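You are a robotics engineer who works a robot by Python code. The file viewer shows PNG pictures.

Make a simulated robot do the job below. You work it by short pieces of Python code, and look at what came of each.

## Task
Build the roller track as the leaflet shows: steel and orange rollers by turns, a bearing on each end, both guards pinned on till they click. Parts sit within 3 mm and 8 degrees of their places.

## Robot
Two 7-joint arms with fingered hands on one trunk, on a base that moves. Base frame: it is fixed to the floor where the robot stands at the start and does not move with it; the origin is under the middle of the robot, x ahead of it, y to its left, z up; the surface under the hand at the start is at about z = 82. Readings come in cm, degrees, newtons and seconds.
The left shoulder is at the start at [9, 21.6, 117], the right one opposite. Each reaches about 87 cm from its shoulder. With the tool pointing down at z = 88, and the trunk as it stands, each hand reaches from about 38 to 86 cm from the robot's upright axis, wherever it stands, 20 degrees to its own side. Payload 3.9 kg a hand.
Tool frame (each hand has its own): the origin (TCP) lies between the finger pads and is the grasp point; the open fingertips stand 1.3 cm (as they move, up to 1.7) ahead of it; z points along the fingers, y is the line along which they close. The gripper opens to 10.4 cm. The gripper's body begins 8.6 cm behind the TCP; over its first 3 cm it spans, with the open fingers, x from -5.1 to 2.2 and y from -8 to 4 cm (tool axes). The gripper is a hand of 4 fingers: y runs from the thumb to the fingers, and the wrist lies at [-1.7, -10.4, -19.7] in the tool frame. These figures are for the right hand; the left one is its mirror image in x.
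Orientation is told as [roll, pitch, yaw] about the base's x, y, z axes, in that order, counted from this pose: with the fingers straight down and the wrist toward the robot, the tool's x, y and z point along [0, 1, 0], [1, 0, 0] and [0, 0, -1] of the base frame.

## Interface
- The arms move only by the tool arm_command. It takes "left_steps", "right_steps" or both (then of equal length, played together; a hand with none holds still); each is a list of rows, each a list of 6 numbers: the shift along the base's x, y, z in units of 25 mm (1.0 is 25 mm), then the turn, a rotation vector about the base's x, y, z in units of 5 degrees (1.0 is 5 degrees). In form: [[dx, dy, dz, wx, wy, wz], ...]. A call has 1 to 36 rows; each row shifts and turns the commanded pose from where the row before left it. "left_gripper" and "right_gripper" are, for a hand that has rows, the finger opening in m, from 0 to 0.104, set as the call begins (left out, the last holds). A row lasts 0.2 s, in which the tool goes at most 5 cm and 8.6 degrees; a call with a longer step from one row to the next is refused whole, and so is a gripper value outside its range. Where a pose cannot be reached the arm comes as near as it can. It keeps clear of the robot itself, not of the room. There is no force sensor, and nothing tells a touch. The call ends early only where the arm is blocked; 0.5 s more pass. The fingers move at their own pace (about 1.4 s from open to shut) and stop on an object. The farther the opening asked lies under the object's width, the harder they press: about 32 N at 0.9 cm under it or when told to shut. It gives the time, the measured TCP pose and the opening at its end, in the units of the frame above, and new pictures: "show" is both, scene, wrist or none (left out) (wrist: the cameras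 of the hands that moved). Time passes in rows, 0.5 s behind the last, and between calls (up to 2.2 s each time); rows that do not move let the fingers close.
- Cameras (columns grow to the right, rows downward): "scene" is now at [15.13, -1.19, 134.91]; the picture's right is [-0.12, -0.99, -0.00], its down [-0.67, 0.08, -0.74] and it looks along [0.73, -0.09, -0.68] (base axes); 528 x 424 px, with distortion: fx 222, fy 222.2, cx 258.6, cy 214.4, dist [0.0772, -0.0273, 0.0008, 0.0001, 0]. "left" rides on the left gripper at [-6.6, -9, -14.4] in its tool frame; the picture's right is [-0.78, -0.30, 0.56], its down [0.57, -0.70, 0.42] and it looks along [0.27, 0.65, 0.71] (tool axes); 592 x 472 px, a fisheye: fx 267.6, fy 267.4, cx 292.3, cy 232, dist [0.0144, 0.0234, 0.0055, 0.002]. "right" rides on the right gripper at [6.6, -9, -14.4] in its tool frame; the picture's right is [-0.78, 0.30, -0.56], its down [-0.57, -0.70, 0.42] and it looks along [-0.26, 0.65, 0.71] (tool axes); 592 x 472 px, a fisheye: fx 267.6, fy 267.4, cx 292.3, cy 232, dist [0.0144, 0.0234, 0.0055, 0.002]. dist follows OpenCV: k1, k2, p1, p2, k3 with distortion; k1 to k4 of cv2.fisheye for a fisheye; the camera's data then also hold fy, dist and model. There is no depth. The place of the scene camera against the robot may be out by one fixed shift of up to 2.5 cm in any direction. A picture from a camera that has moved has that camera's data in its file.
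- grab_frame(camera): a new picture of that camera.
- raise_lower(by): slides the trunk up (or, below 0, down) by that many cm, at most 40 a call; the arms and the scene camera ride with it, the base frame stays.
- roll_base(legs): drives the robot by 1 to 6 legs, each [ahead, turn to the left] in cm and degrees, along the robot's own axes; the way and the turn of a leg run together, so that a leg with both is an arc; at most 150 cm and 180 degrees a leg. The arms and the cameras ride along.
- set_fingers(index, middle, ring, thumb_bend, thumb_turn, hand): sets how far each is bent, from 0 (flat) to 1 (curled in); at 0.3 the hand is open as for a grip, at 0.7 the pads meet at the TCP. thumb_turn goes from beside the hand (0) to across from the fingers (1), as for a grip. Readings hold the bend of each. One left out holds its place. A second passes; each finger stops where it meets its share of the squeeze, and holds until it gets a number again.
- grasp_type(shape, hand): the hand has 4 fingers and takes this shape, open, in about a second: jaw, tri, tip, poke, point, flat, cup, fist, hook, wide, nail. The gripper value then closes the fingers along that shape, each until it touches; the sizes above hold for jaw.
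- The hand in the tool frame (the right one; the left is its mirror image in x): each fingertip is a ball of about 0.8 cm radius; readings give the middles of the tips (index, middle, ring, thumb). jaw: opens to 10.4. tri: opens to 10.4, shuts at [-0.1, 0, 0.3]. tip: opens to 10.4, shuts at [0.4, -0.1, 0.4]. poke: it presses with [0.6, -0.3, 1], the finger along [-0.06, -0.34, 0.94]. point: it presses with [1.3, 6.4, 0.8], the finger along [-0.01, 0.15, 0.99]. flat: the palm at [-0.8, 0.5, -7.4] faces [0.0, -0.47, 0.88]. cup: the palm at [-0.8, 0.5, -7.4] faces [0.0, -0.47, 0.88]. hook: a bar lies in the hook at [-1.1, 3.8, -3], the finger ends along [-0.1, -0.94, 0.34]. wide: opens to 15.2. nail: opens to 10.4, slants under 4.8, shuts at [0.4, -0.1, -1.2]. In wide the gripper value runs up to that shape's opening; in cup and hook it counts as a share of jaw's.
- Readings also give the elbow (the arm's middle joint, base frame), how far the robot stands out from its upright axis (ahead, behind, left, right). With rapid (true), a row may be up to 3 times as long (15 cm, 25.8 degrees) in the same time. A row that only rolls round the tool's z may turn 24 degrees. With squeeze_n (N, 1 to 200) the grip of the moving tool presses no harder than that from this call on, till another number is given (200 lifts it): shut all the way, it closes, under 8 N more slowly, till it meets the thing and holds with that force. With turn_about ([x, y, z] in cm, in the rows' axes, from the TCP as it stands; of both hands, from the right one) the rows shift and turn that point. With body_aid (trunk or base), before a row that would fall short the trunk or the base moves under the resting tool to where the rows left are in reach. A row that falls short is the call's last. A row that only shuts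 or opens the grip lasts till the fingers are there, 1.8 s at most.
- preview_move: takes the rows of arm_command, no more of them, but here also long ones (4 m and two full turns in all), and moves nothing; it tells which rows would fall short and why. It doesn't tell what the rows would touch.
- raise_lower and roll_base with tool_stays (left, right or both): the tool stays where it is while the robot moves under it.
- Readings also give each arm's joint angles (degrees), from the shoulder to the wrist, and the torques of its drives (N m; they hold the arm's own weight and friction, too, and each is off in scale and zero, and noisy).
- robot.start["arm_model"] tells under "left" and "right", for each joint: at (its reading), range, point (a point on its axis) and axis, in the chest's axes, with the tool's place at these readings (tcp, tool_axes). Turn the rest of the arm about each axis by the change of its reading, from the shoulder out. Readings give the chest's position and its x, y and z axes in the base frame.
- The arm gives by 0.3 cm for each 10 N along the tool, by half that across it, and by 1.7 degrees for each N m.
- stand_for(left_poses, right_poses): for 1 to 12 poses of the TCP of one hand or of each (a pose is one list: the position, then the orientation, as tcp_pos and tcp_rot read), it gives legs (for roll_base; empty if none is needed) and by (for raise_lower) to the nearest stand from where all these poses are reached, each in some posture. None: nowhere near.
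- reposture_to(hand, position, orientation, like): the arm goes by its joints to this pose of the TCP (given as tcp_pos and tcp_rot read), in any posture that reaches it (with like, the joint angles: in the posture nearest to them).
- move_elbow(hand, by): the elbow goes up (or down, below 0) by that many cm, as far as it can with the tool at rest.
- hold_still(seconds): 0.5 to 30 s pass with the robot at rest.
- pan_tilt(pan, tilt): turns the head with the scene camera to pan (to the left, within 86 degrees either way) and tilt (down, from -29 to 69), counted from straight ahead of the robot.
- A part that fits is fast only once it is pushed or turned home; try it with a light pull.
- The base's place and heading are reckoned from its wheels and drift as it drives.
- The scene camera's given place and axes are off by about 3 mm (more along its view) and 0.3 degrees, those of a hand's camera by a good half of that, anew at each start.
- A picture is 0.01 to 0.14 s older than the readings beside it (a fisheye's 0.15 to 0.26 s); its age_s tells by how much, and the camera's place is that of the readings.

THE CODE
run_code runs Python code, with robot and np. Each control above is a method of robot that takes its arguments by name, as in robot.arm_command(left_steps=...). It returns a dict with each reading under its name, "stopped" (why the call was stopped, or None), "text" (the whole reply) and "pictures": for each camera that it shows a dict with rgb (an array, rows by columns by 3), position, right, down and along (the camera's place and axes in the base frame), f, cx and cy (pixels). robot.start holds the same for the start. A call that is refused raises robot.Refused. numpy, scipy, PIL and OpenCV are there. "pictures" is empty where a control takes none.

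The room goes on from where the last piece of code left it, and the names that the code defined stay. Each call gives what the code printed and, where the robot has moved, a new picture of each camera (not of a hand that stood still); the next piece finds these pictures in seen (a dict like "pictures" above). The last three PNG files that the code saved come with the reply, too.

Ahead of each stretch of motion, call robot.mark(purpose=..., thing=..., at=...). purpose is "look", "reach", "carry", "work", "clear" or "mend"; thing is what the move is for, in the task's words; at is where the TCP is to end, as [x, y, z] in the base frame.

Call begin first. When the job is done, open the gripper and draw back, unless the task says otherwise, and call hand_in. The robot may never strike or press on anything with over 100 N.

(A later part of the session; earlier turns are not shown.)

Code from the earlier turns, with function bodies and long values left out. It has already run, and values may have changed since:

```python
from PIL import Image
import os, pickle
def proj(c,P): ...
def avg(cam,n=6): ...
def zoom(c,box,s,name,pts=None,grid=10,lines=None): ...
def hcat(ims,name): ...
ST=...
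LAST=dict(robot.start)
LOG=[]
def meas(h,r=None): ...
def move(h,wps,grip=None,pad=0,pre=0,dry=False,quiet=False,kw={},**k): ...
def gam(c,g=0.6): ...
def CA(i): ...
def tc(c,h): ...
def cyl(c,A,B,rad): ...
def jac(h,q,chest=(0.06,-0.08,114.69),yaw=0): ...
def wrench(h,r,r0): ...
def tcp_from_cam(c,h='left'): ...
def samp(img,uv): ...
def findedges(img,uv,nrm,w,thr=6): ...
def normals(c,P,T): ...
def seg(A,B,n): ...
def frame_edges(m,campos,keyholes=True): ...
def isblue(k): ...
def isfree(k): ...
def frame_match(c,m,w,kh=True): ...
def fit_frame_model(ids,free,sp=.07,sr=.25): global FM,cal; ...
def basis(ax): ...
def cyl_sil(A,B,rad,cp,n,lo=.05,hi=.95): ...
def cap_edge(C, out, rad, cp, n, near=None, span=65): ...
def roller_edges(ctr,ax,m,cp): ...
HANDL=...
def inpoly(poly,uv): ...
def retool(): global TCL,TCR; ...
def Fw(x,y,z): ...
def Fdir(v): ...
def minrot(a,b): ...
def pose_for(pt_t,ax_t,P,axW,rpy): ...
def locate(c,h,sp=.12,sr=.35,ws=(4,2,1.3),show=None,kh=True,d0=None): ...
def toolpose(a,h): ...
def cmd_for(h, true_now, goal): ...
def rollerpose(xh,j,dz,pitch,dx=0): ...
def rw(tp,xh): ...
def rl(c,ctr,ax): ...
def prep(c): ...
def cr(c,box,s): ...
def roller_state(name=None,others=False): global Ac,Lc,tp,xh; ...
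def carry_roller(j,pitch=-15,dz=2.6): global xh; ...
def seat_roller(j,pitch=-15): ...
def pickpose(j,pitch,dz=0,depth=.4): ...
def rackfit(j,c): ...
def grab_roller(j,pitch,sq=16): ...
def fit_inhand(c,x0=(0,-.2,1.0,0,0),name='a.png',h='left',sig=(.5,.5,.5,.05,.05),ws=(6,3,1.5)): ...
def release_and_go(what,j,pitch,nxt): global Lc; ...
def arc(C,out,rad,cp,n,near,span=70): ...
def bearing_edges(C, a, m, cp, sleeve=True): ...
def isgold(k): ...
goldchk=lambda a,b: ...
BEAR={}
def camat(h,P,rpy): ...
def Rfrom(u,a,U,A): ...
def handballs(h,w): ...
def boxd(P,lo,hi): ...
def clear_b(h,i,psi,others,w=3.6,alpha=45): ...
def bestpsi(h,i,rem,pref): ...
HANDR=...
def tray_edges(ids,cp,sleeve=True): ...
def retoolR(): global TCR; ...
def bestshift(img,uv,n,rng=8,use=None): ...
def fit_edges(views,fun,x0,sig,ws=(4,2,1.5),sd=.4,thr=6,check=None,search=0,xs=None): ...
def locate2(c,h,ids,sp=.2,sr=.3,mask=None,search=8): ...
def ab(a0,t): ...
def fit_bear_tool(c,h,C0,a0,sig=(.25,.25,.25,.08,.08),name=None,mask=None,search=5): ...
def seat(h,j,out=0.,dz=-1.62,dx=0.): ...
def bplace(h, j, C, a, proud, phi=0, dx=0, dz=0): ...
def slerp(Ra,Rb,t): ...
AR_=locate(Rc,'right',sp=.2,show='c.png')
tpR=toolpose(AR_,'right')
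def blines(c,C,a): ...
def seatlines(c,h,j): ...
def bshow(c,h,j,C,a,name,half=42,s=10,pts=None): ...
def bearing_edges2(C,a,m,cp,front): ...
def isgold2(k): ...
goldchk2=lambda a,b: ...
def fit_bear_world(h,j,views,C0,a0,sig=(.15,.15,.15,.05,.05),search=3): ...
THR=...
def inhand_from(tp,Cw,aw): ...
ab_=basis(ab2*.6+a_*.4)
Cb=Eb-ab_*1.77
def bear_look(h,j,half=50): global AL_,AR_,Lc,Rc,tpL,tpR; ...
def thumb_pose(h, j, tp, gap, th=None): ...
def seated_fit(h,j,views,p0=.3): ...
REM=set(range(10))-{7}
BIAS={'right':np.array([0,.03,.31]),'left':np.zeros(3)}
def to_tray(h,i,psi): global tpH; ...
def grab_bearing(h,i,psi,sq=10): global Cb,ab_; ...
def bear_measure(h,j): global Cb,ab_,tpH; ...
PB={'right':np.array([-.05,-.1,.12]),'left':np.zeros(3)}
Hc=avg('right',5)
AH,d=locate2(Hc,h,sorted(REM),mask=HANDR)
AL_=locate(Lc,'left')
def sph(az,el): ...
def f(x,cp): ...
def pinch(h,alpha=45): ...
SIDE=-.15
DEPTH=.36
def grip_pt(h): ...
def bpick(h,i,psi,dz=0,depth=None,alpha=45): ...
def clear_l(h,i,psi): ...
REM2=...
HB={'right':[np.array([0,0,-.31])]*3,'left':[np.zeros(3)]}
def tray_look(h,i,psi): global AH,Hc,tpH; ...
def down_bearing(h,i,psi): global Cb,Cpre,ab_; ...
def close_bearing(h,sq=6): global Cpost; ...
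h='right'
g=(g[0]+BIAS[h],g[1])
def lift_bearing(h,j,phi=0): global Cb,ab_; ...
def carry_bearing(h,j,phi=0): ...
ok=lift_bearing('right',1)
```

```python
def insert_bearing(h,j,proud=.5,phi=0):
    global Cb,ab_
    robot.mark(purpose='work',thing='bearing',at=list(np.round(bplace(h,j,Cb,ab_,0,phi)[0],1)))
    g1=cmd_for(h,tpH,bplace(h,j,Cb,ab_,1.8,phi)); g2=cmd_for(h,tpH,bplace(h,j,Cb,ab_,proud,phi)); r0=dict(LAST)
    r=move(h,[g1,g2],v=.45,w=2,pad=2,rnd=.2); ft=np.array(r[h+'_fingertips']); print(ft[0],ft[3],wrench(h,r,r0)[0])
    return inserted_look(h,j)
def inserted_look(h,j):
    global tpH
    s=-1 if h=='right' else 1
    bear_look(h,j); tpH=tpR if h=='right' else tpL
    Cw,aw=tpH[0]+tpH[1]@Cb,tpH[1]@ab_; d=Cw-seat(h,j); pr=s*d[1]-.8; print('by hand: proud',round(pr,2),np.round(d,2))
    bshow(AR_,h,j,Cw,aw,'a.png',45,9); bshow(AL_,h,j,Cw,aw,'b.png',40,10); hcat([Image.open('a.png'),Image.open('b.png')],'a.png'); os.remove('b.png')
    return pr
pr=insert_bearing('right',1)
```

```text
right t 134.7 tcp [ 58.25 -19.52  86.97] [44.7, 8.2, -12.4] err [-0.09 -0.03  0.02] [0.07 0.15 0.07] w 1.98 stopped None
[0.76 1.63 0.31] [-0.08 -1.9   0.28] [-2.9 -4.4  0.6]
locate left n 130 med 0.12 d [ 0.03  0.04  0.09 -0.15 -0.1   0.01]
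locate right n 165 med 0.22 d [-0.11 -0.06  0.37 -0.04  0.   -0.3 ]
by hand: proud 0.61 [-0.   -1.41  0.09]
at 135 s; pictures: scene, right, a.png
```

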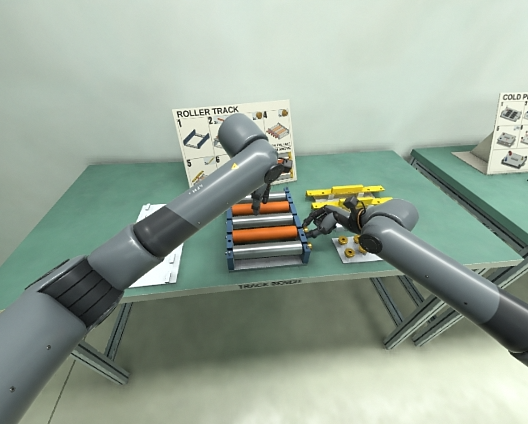

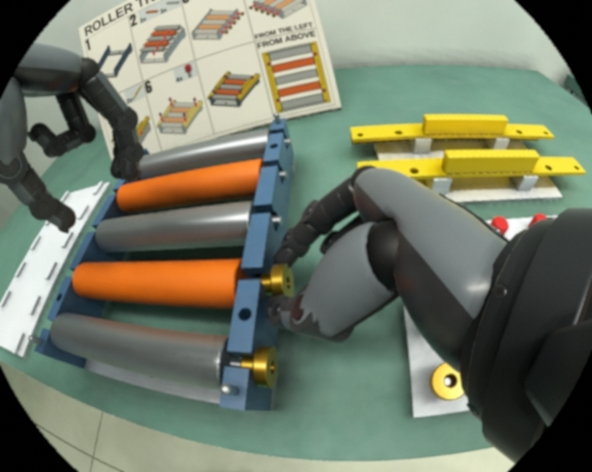

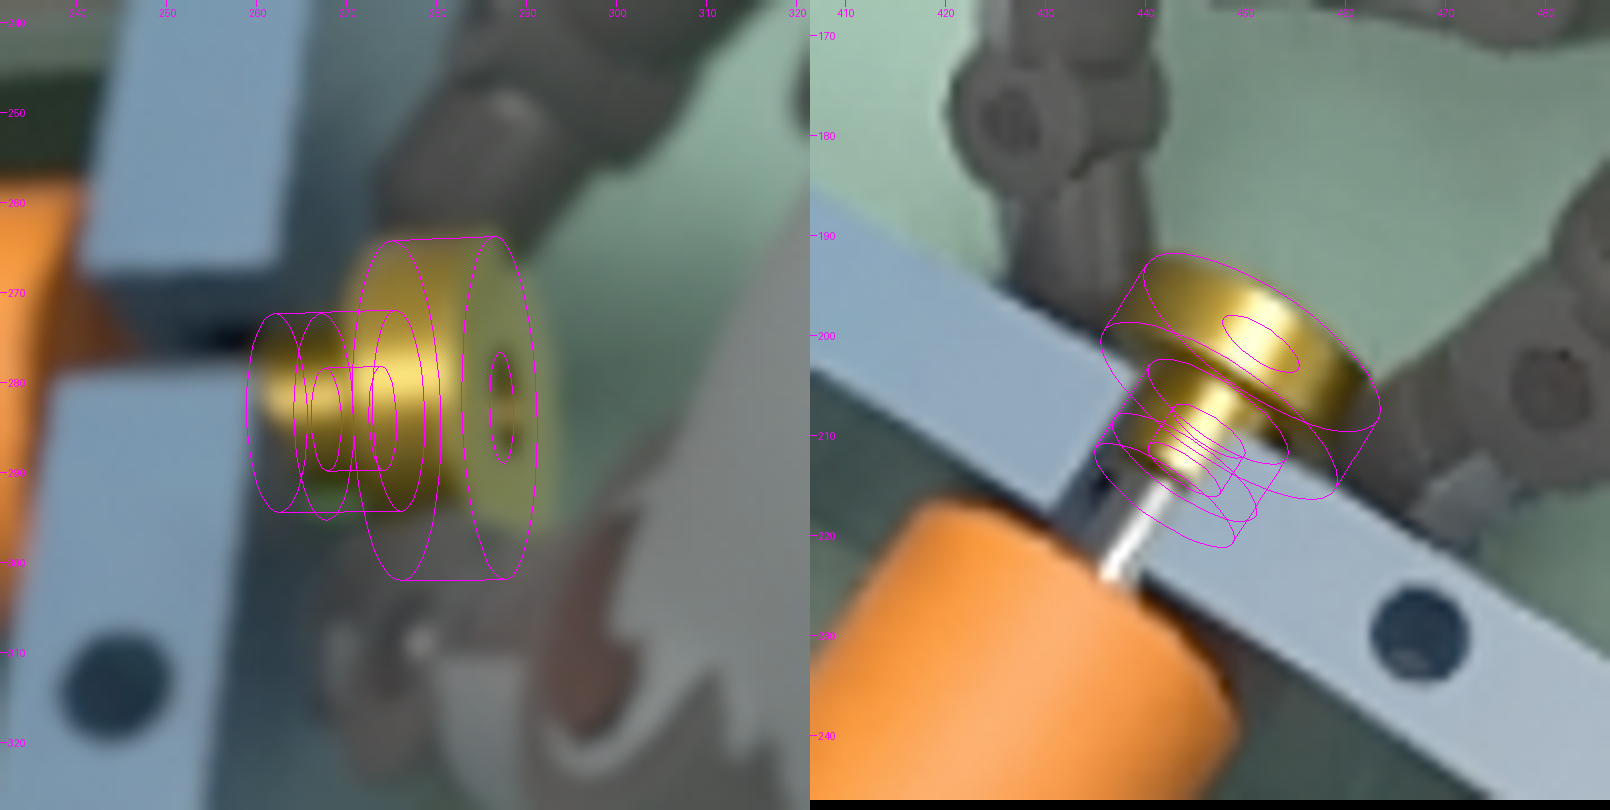

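```python
def press_bearing(h,j,back=2.1,gap=.45):
    s=-1 if h=='right' else 1; p,R=ST[h]; TH=np.array([0,-2.6,.31])
    g=cmd_for(h,tpH,thumb_pose(h,j,tpH,back,TH)); g2=cmd_for(h,tpH,thumb_pose(h,j,tpH,gap,TH))
    n=Fdir([0,s,0]); r0=dict(LAST)
    r=move(h,[(p+n*((g[0]-p)@n),R),g,(g2[0],g2[1],.45)],grip=3.3,pre=2,v=1.,pad=1,rnd=.45); print(r[h+'_fingertips'][3],wrench(h,r,r0)[0])
    bear_look(h,j); O=AL_ if h=='right' else AR_
    Cw,aw=seated_fit(h,j,[(O,None)],.1)
    bshow(AR_,h,j,Cw,aw,'a.png',45,9); bshow(AL_,h,j,Cw,aw,'b.png',40,10); hcat([Image.open('a.png'),Image.open('b.png')],'a.png'); os.remove('b.png')
    return s*(Cw-seat(h,j))[1]-.8
REM.discard(9)
pr=press_bearing('right',1)
```

```text
right t 138.8 tcp [ 60.96 -20.46  86.68] [44.6, 8.2, -12.3] err [ 0.02 -0.43  0.16] [-0.03  0.18  0.18] w 3.2 stopped None
[-0.17, -2.41, 0.28] [-6.7 -9.1  4.2]
locate left n 135 med 0.13 d [-0.   -0.02 -0.06 -0.11 -0.16  0.02]
locate right n 165 med 0.27 d [-0.11 -0.02  0.18  0.05 -0.01 -0.11]
bearing right 1 proud [ 0.49 -0.01 -0.  ] (15, 0.28) 11
at 139 s; pictures: scene, right, a.png
```

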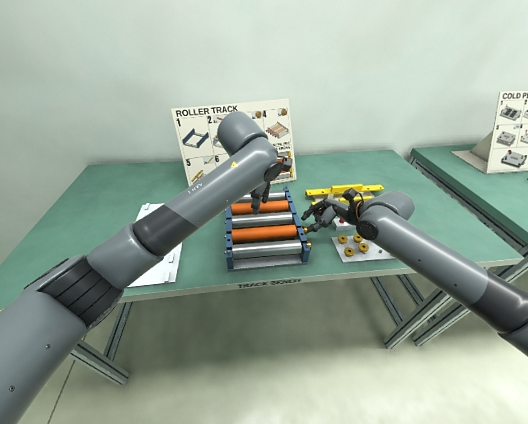

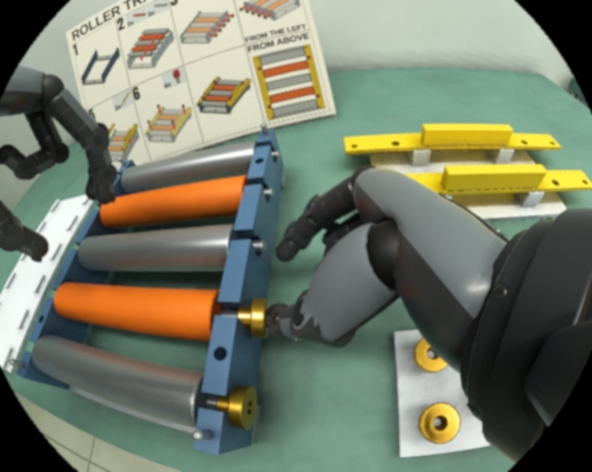

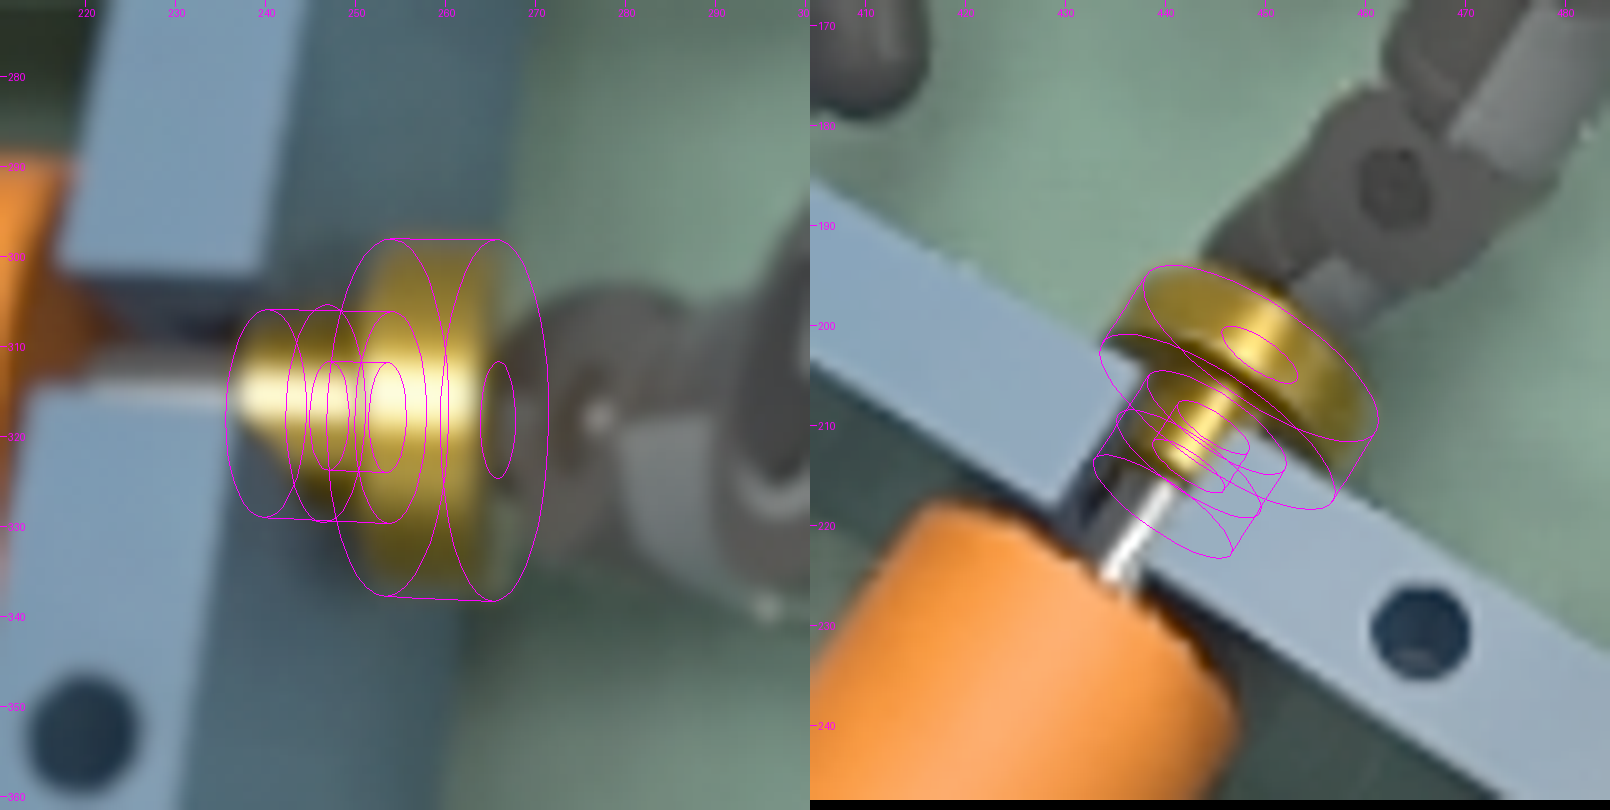

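```python
C0=seat('right',1,.8+.55); 
best=None
for t in(0,.12,.24):
    Cw2,aw2,M=fit_bear_world('right',1,[(AR_,None),(AL_,None)],C0,basis([0,1,t]),sig=(.15,.2,.15,.1,.15),search=0)
print('flange face centre rel seat',np.round(Cw2-seat('right',1),2))
th=tpR[0]+tpR[1]@np.array(LAST['right_fingertips'][3]); print('thumb rel seat',np.round(th-seat('right',1),2))
bshow(AR_,'right',1,Cw2,aw2,'a.png',35,12); bshow(AL_,'right',1,Cw2,aw2,'b.png',30,14); hcat([Image.open('a.png'),Image.open('b.png')],'a.png'); os.remove('b.png')
Sn=avg('scene',8); zoom(gam(Sn,.6),(290,210,335,255),20,'c.png')
```

```text
sleeve end dx,out,dz [ 0.07 -0.45 -0.11] proud 0.52 axis deg x,z [-0.3  3.8] [0.02 0.02 0.03 0.01 0.02] (46, 0.36)
sleeve end dx,out,dz [ 0.   -0.54  0.05] proud 0.43 axis deg x,z [-3.2 11.3] [0.02 0.01 0.02 0.01 0.01] (43, 0.31)
sleeve end dx,out,dz [ 0.02 -0.56  0.14] proud 0.41 axis deg x,z [-3.2 14.3] [0.02 0.01 0.02 0.01 0.01] (45, 0.3)
flange face centre rel seat [ 0.11 -1.15 -0.31]
thumb rel seat [ 0.13 -1.95  0.02]
at 139 s; pictures: a.png, c.png
```

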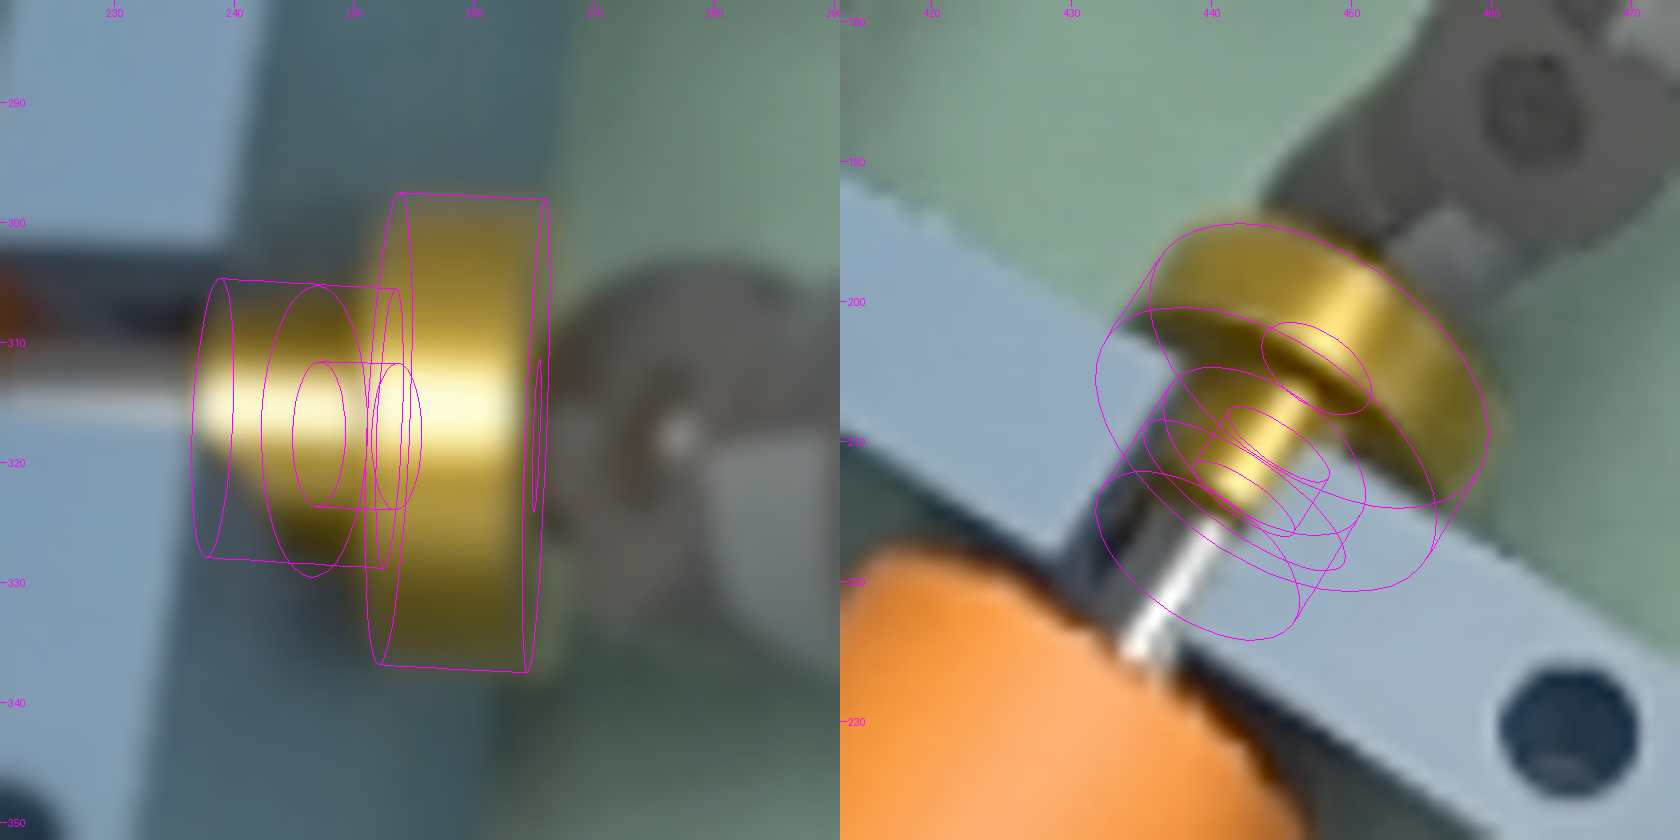

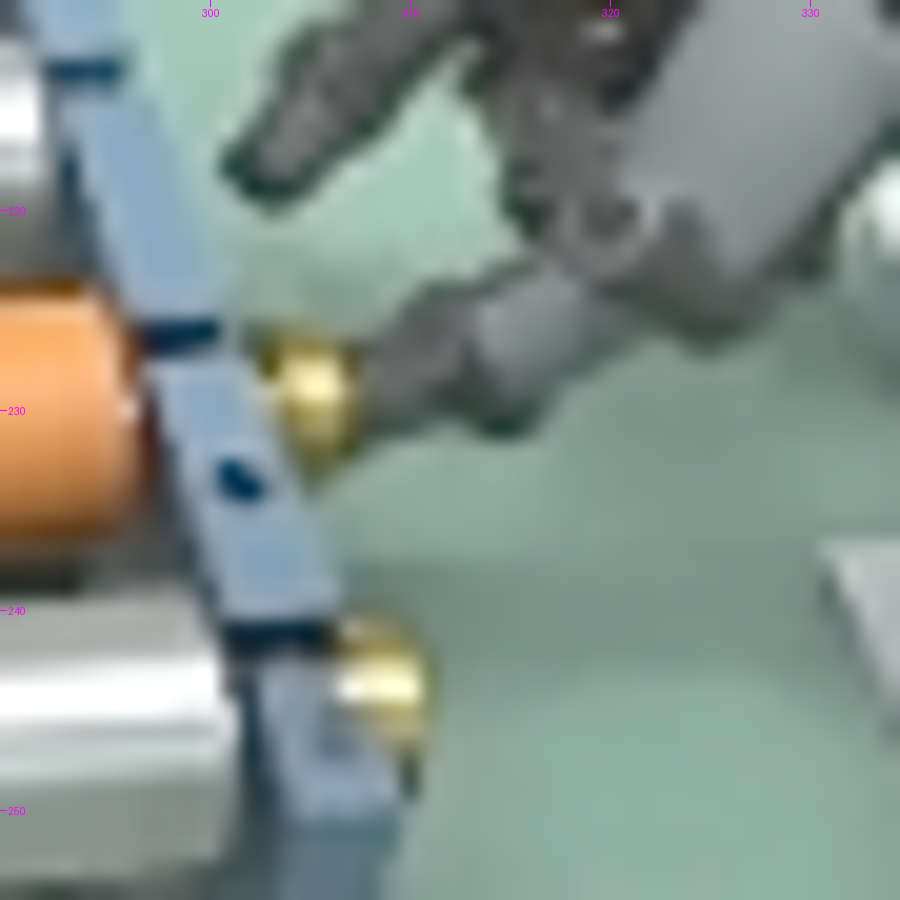

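```python
robot.mark(purpose='mend',thing='bearing',at=list(np.round(ST['right'][0]+[0,0,.8],1)))
p,R=ST['right']; r0=dict(LOG[-2])
r=move('right',[(p+[0,-.5,.15],R),(p+[0,-.55,.8],R),(p+[0,.05,.8],R)],v=.35,pad=1,rnd=.2); print(r['right_fingertips'][3],wrench('right',r,r0)[0])
bear_look('right',1); Cw,aw=seated_fit('right',1,[(AL_,None)],.1)
th=tpR[0]+tpR[1]@np.array(LAST['right_fingertips'][3]); print('thumb rel seat',np.round(th-seat('right',1),2))
bshow(AR_,'right',1,Cw,aw,'a.png',35,12); bshow(AL_,'right',1,Cw,aw,'b.png',30,14); hcat([Image.open('a.png'),Image.open('b.png')],'a.png'); os.remove('b.png')
```

```text
right t 140.7 tcp [ 61.04 -20.28  87.3 ] [44.6, 8.4, -12.4] err [ 0.1  -0.3  -0.02] [0.02 0.37 0.08] w 3.29 stopped None
[-0.13, -2.41, 0.21] [-0.6 -3.8 -0.6]
locate left n 134 med 0.13 d [-0.12 -0.03 -0.05 -0.06 -0.14  0.09]
locate right n 164 med 0.21 d [-0.25 -0.05  0.21 -0.04 -0.03 -0.17]
bearing right 1 proud [ 0.   -0.04 -0.01] (15, 0.14) 13
thumb rel seat [ 0.21 -1.68  0.61]
at 141 s; pictures: scene, right, a.png
```

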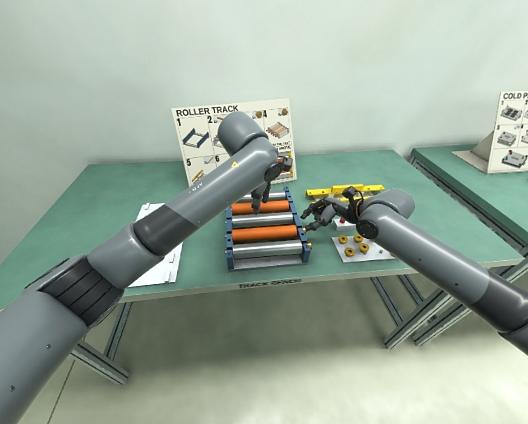

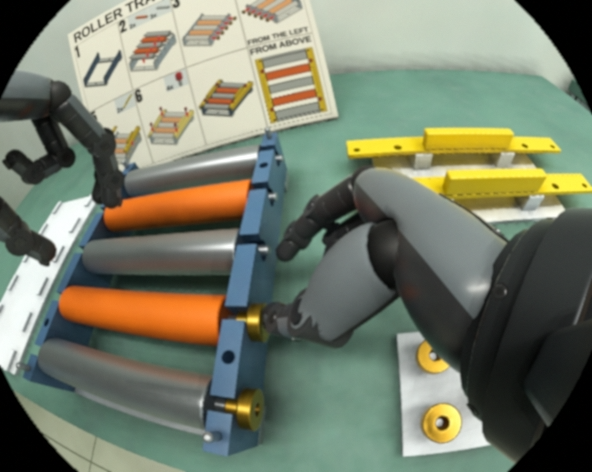

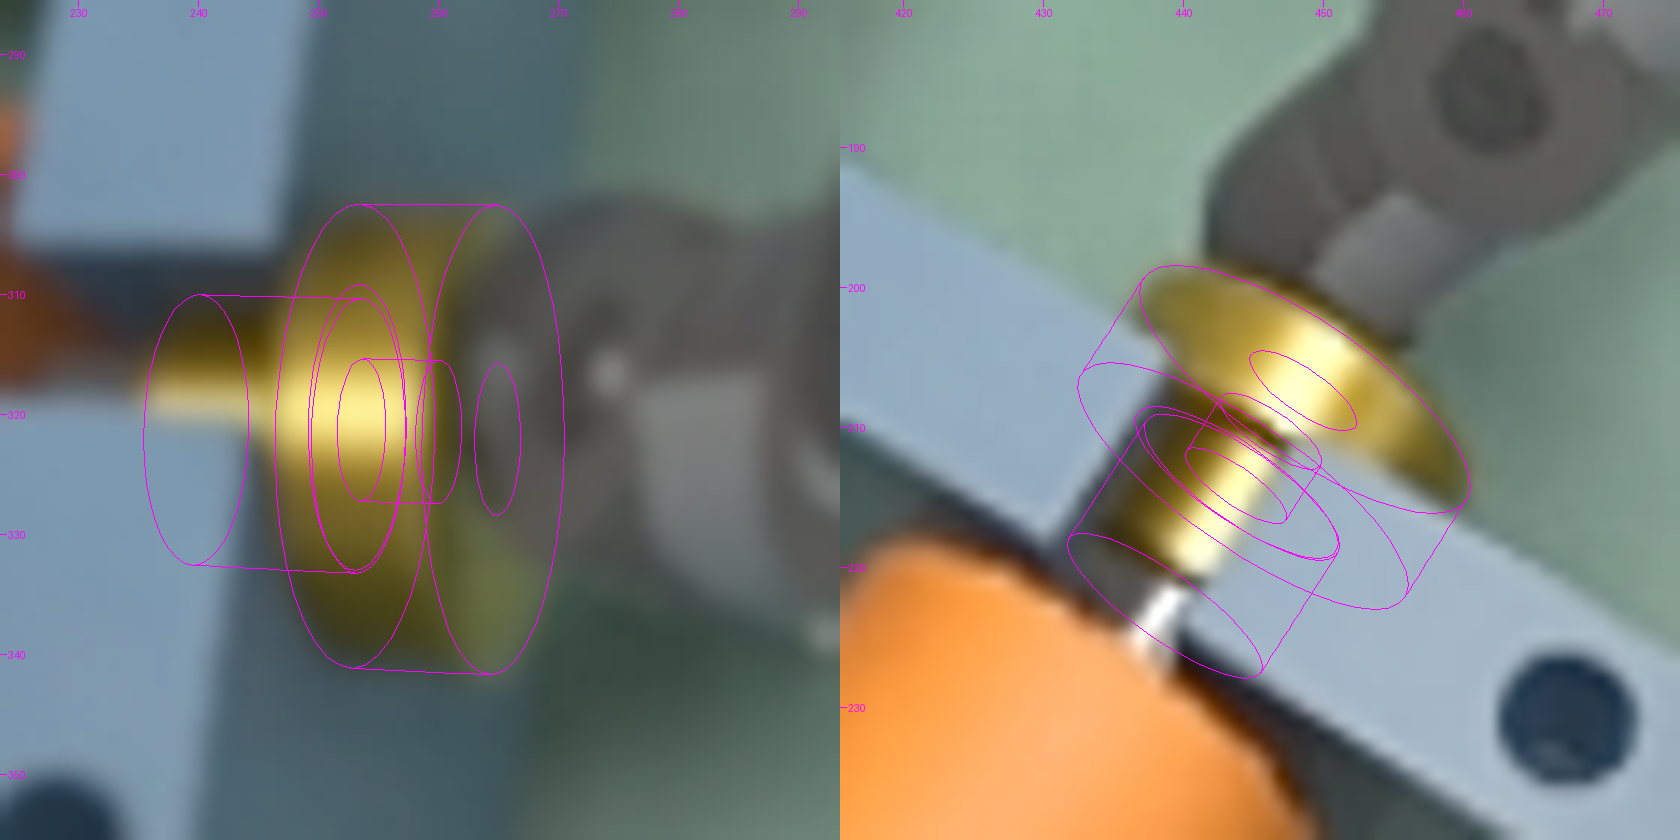

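```python
def to_tray(h,i,psi,extra=0):
    s=-1 if h=='right' else 1; p,R=ST[h]
    if extra:
        move(h,[(p+[0,-s*extra,0],R)],v=.4,quiet=True); print('pressed',np.round(meas(h)[0]-ST[h][0],2)); p,R=ST[h]
    robot.mark(purpose='reach',thing='bearing',at=list(np.round(bpick(h,i,psi)[0],1)))
    g=bpick(h,i,psi,3.5); g=(g[0]-np.mean(HB[h][-3:],0),g[1])
    wps=[(p+[0,s*2.8,1.3],R,1.5),(g[0]+[0,0,2.5]+basis((p-g[0])*[1,1,0])*2,slerp(R,g[1],.93)),(g[0],g[1],1.6)]
    r=move(h,wps,grip=3.6,pad=2)
    return tray_look(h,i,psi)
robot.mark(purpose='work',thing='bearing',at=list(np.round(ST['right'][0],1)))
to_tray('right',4,15,extra=.3)
down_bearing('right',4,15); close_bearing('right')
```

```text
pressed [-0.05 -0.58 -0.02]
right t 145.8 tcp [ 55.53 -47.14  88.06] [-43.7, -10.5, 6.7] err [-0.07  0.19  0.01] [0.32 0.08 0.05] w 3.49 stopped None
locate2 (314, 0.49) d [-0.2   0.02  0.16 -0.14  0.01  0.02]
true-cmd [ 0.04  0.18 -0.19] true-read [ 0.11 -0.03 -0.22] [0.88, 2.57, 0.52] [-0.03, -2.69, 0.3]
right t 147.6 tcp [ 55.62 -47.33  84.59] [-44.2, -10.7, 6.4] err [0.08 0.07 0.09] [ 0.02 -0.09 -0.26] w 3.49 stopped None
locate2 (218, 0.38) d [-0.28 -0.08  0.16 -0.13  0.19  0.1 ]
bearing in hand [-0.05 -0.05  0.25] [ 0.686 -0.182  0.705] tilt [-0.1  0.1] [0.02 0.04 0.05 0.   0.  ] (37, 0.28)
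offset u, side, depth [-0.15 -0.25  0.37]
right t 149.1 tcp [ 55.63 -47.33  84.56] [-44.2, -10.7, 6.4] err [0.09 0.07 0.06] [ 0.02 -0.09 -0.26] w 1.85 stopped None
[0.77 1.48 0.37] [ 0.02 -2.08  0.25] gap 3.64
bearing in hand [-0.07  0.09  0.27] [ 0.684 -0.218  0.696] tilt [-0.4  2.2] [0.03 0.05 0.07 0.01 0.01] (36, 0.34)
at 149 s; pictures: scene, right, a.png
```

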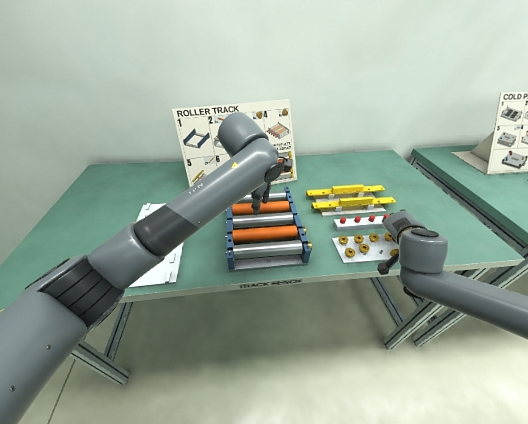

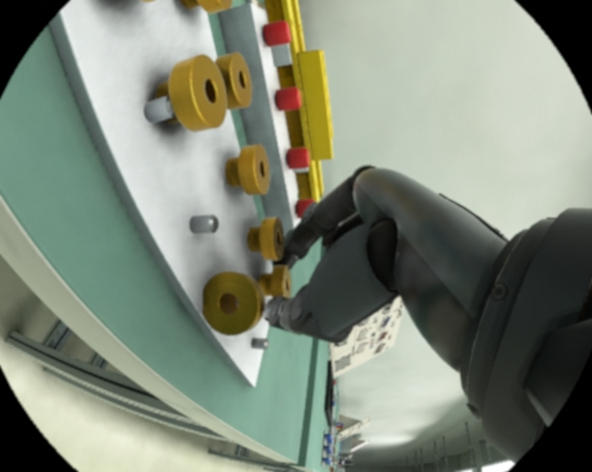

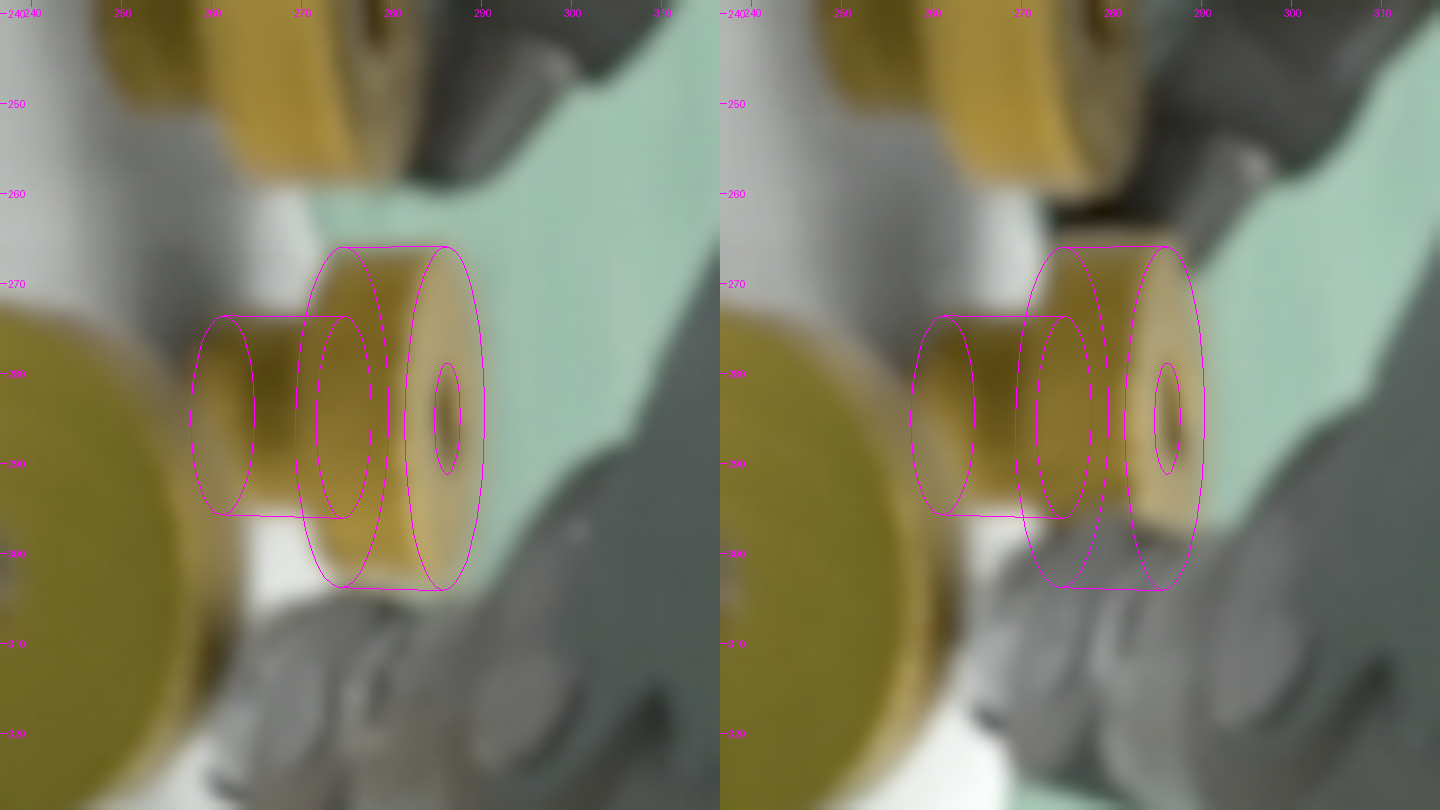

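```python
BDviews=[(locate2(Cpre,'right',sorted(REM),mask=HANDR)[0],HANDR),(AH,HANDR)]
REM.discard(4)
ok=lift_bearing('right',2); print(ok)
if ok: carry_bearing('right',2)
```

```text
locate2 (218, 0.38) d [-0.28 -0.08  0.16 -0.13  0.19  0.1 ]
right t 150.7 tcp [ 55.6  -47.35  87.67] [-44.2, -10.7, 6.4] err [ 0.06  0.05 -0.03] [ 0.02 -0.09 -0.26] w 1.88 stopped None
[0.77 1.48 0.37] [ 0.02 -2.08  0.25] gap 3.64
bearing in hand [-0.09  0.07  0.28] [ 0.683 -0.219  0.697] tilt [-0.3  2.2] [0.03 0.05 0.07 0.01 0.01] (35, 0.24)
True
right t 154.6 tcp [ 64.38 -21.3   86.87] [44.4, 8.3, -10.7] err [0.14 0.22 0.05] [0.05 0.16 0.01] w 1.61 stopped None
[0.75 1.46 0.51] [ 0.01 -1.98  0.32] gap 3.52
locate left n 130 med 0.14 d [-0.03 -0.03 -0.03 -0.08 -0.11  0.05]
locate right n 165 med 0.21 d [-0.18 -0.14  0.29 -0.01  0.16 -0.19]
sleeve end dx,out,dz [0.24 1.41 0.08] proud 2.38 axis deg x,z [-3.1  1.2] [0.02 0.01 0.02 0.01 0.01] (74, 0.31)
in hand [-0.01  0.03  0.16] [ 0.683 -0.236  0.691] was [-0.05 -0.05  0.25] [ 0.685 -0.181  0.706]
at 155 s; pictures: scene, right, c.png, a.png
```

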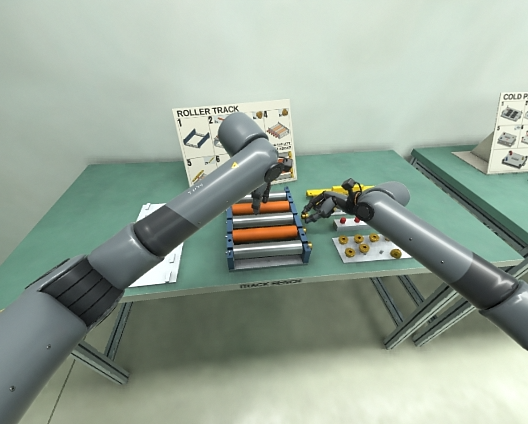

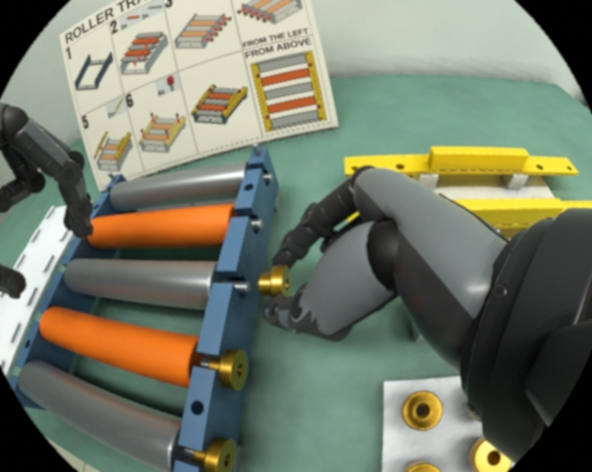

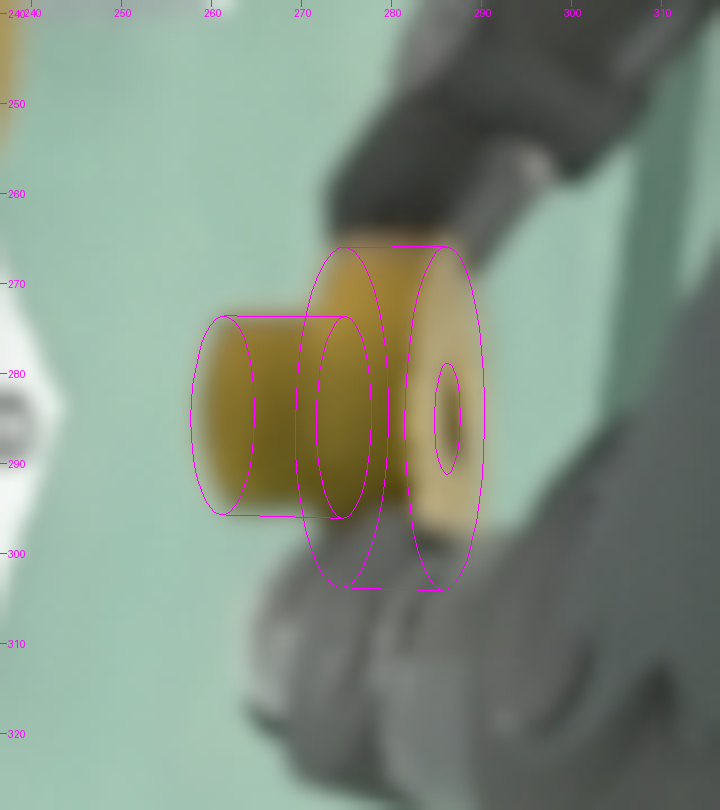

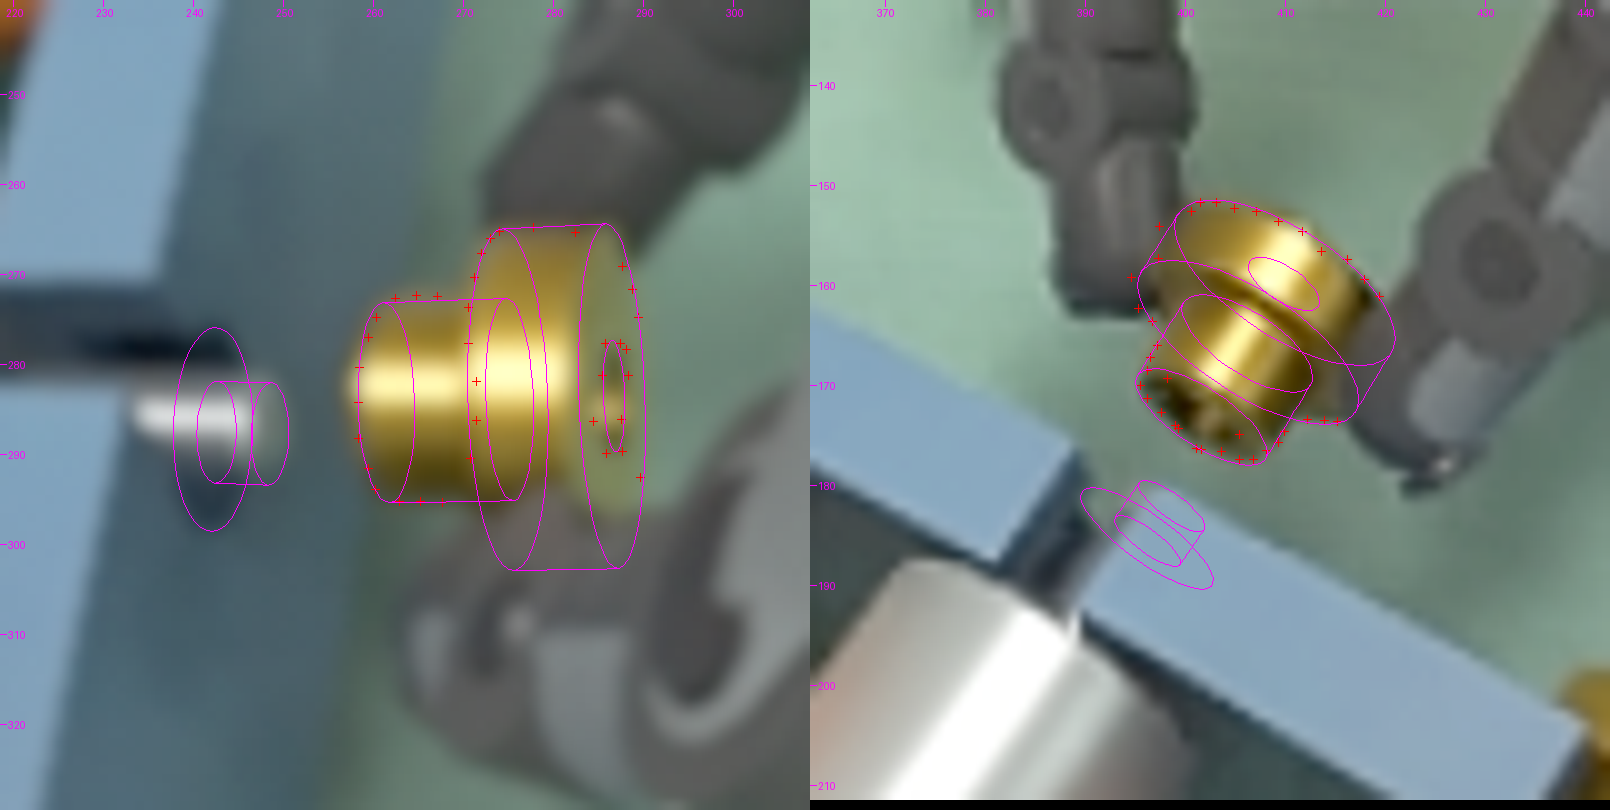

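```python
def insert_bearing(h,j,proud=.4,phi=0):
    robot.mark(purpose='work',thing='bearing',at=list(np.round(bplace(h,j,Cb,ab_,0,phi)[0],1)))
    hedge=.35*(meas(h)[0]-ST[h][0])
    g1=cmd_for(h,tpH,bplace(h,j,Cb,ab_,1.8,phi)); g2=cmd_for(h,tpH,bplace(h,j,Cb,ab_,proud,phi)); r0=dict(LAST)
    r=move(h,[(g1[0]+hedge,g1[1]),(g2[0]+hedge,g2[1])],v=.45,w=2,pad=2,rnd=.2); ft=np.array(r[h+'_fingertips']); print(ft[0],ft[3],wrench(h,r,r0)[0])
    return inserted_look(h,j)
pr=insert_bearing('right',2)
```

```text
right t 156.7 tcp [ 63.93 -19.56  87.  ] [43.5, 7.7, -12.9] err [-0.05 -0.1   0.21] [-0.14  0.01 -0.03] w 1.61 stopped None
[0.75 1.46 0.51] [-0.24 -2.05  0.29] [-4.1 -5.6  2.1]
locate left n 126 med 0.13 d [-0.09  0.16 -0.04 -0.12 -0.1   0.08]
locate right n 147 med 0.25 d [-0.22 -0.13  0.26 -0.04  0.03 -0.14]
by hand: proud 0.62 [-0.01 -1.42  0.11]
at 157 s; pictures: scene, right, a.png
```

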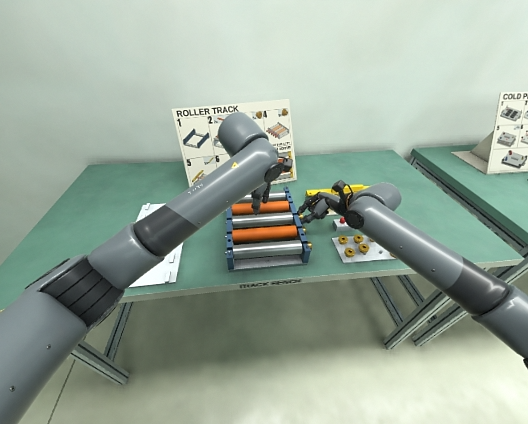

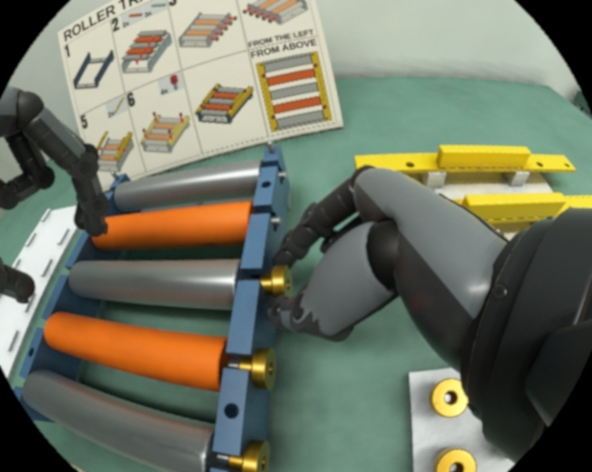

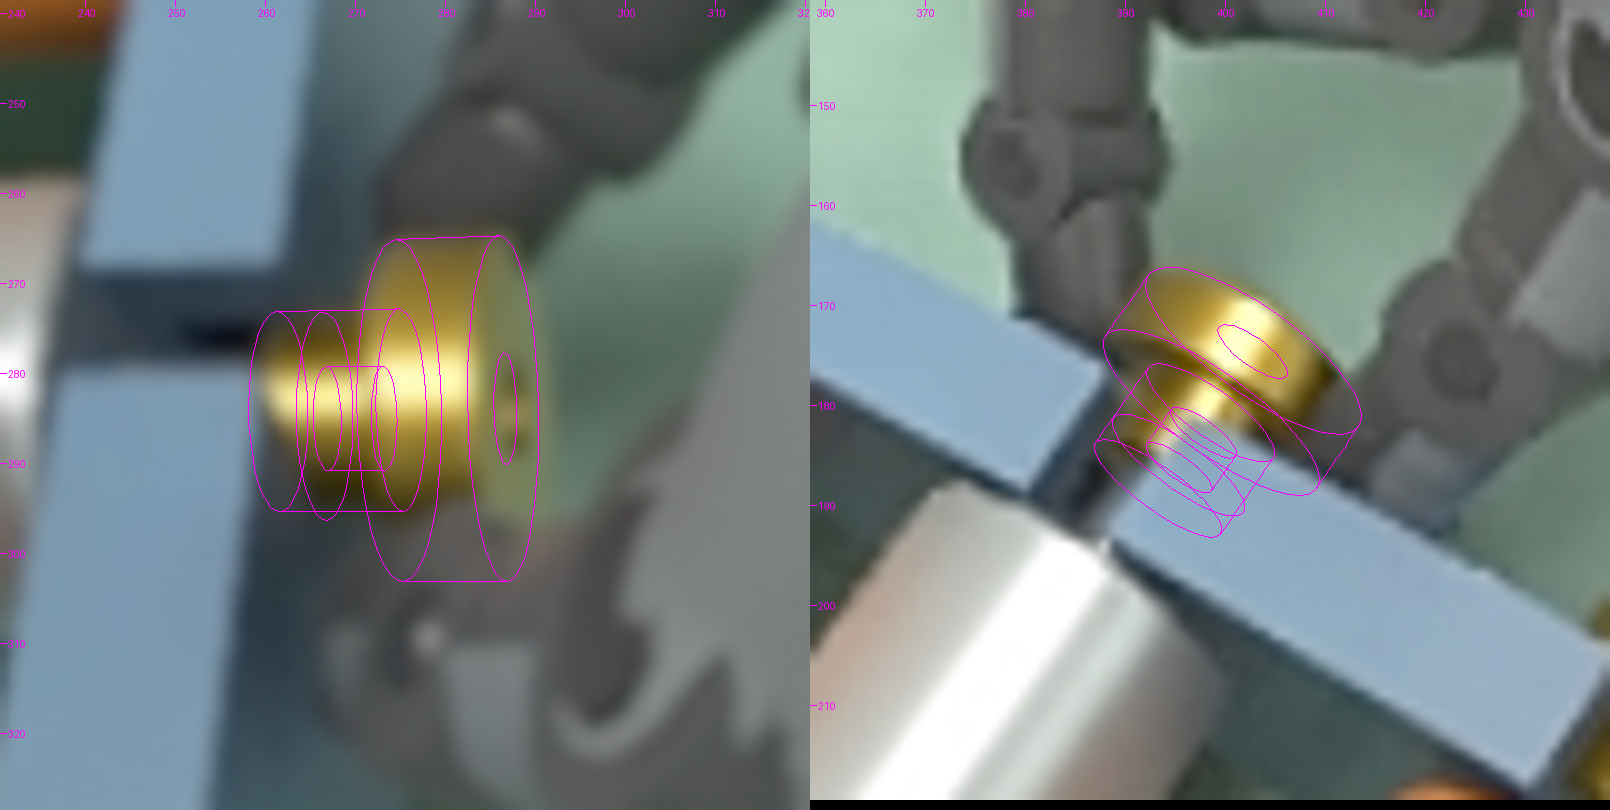

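```python
def press_bearing(h,j,back=2.1,gap=.3,up=.65):
    s=-1 if h=='right' else 1; p,R=ST[h]; TH=np.array([0,-2.6,.31])
    hedge=.7*(meas(h)[0]-ST[h][0])+[0,0,up]
    g=cmd_for(h,tpH,thumb_pose(h,j,tpH,back,TH)); g2=cmd_for(h,tpH,thumb_pose(h,j,tpH,gap,TH)); g=(g[0]+hedge,g[1]); g2=(g2[0]+hedge,g2[1])
    n=Fdir([0,s,0]); r0=dict(LAST)
    r=move(h,[(p+n*((g[0]-p)@n),R),g,(g2[0],g2[1],.45)],grip=3.3,pre=2,v=1.,pad=1,rnd=.45); print(r[h+'_fingertips'][3],wrench(h,r,r0)[0])
    bear_look(h,j); O=AL_ if h=='right' else AR_; t=tpR if h=='right' else tpL
    Cw,aw=seated_fit(h,j,[(O,None)],.1); print('thumb rel seat',np.round(t[0]+t[1]@np.array(LAST[h+'_fingertips'][3])-seat(h,j),2))
    bshow(AR_,h,j,Cw,aw,'a.png',45,9); bshow(AL_,h,j,Cw,aw,'b.png',40,10); hcat([Image.open('a.png'),Image.open('b.png')],'a.png'); os.remove('b.png')
    return s*(Cw-seat(h,j))[1]-.8
pr=press_bearing('right',2)
```

```text
right t 160.7 tcp [ 66.35 -20.17  87.29] [43.4, 7.6, -12.8] err [-0.09 -0.27  0.06] [-0.26 -0.06  0.08] w 3.17 stopped None
[-0.19, -2.28, 0.25] [-5.3 -3.8 -0.6]
locate left n 128 med 0.13 d [-0.13  0.08 -0.03 -0.05 -0.16  0.1 ]
locate right n 143 med 0.18 d [-0.14 -0.1   0.27  0.04 -0.07 -0.16]
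bearing right 2 proud [-0.04  0.    0.  ] (13, 0.1) 12
thumb rel seat [ 0.15 -1.54  0.52]
at 161 s; pictures: scene, right, a.png
```

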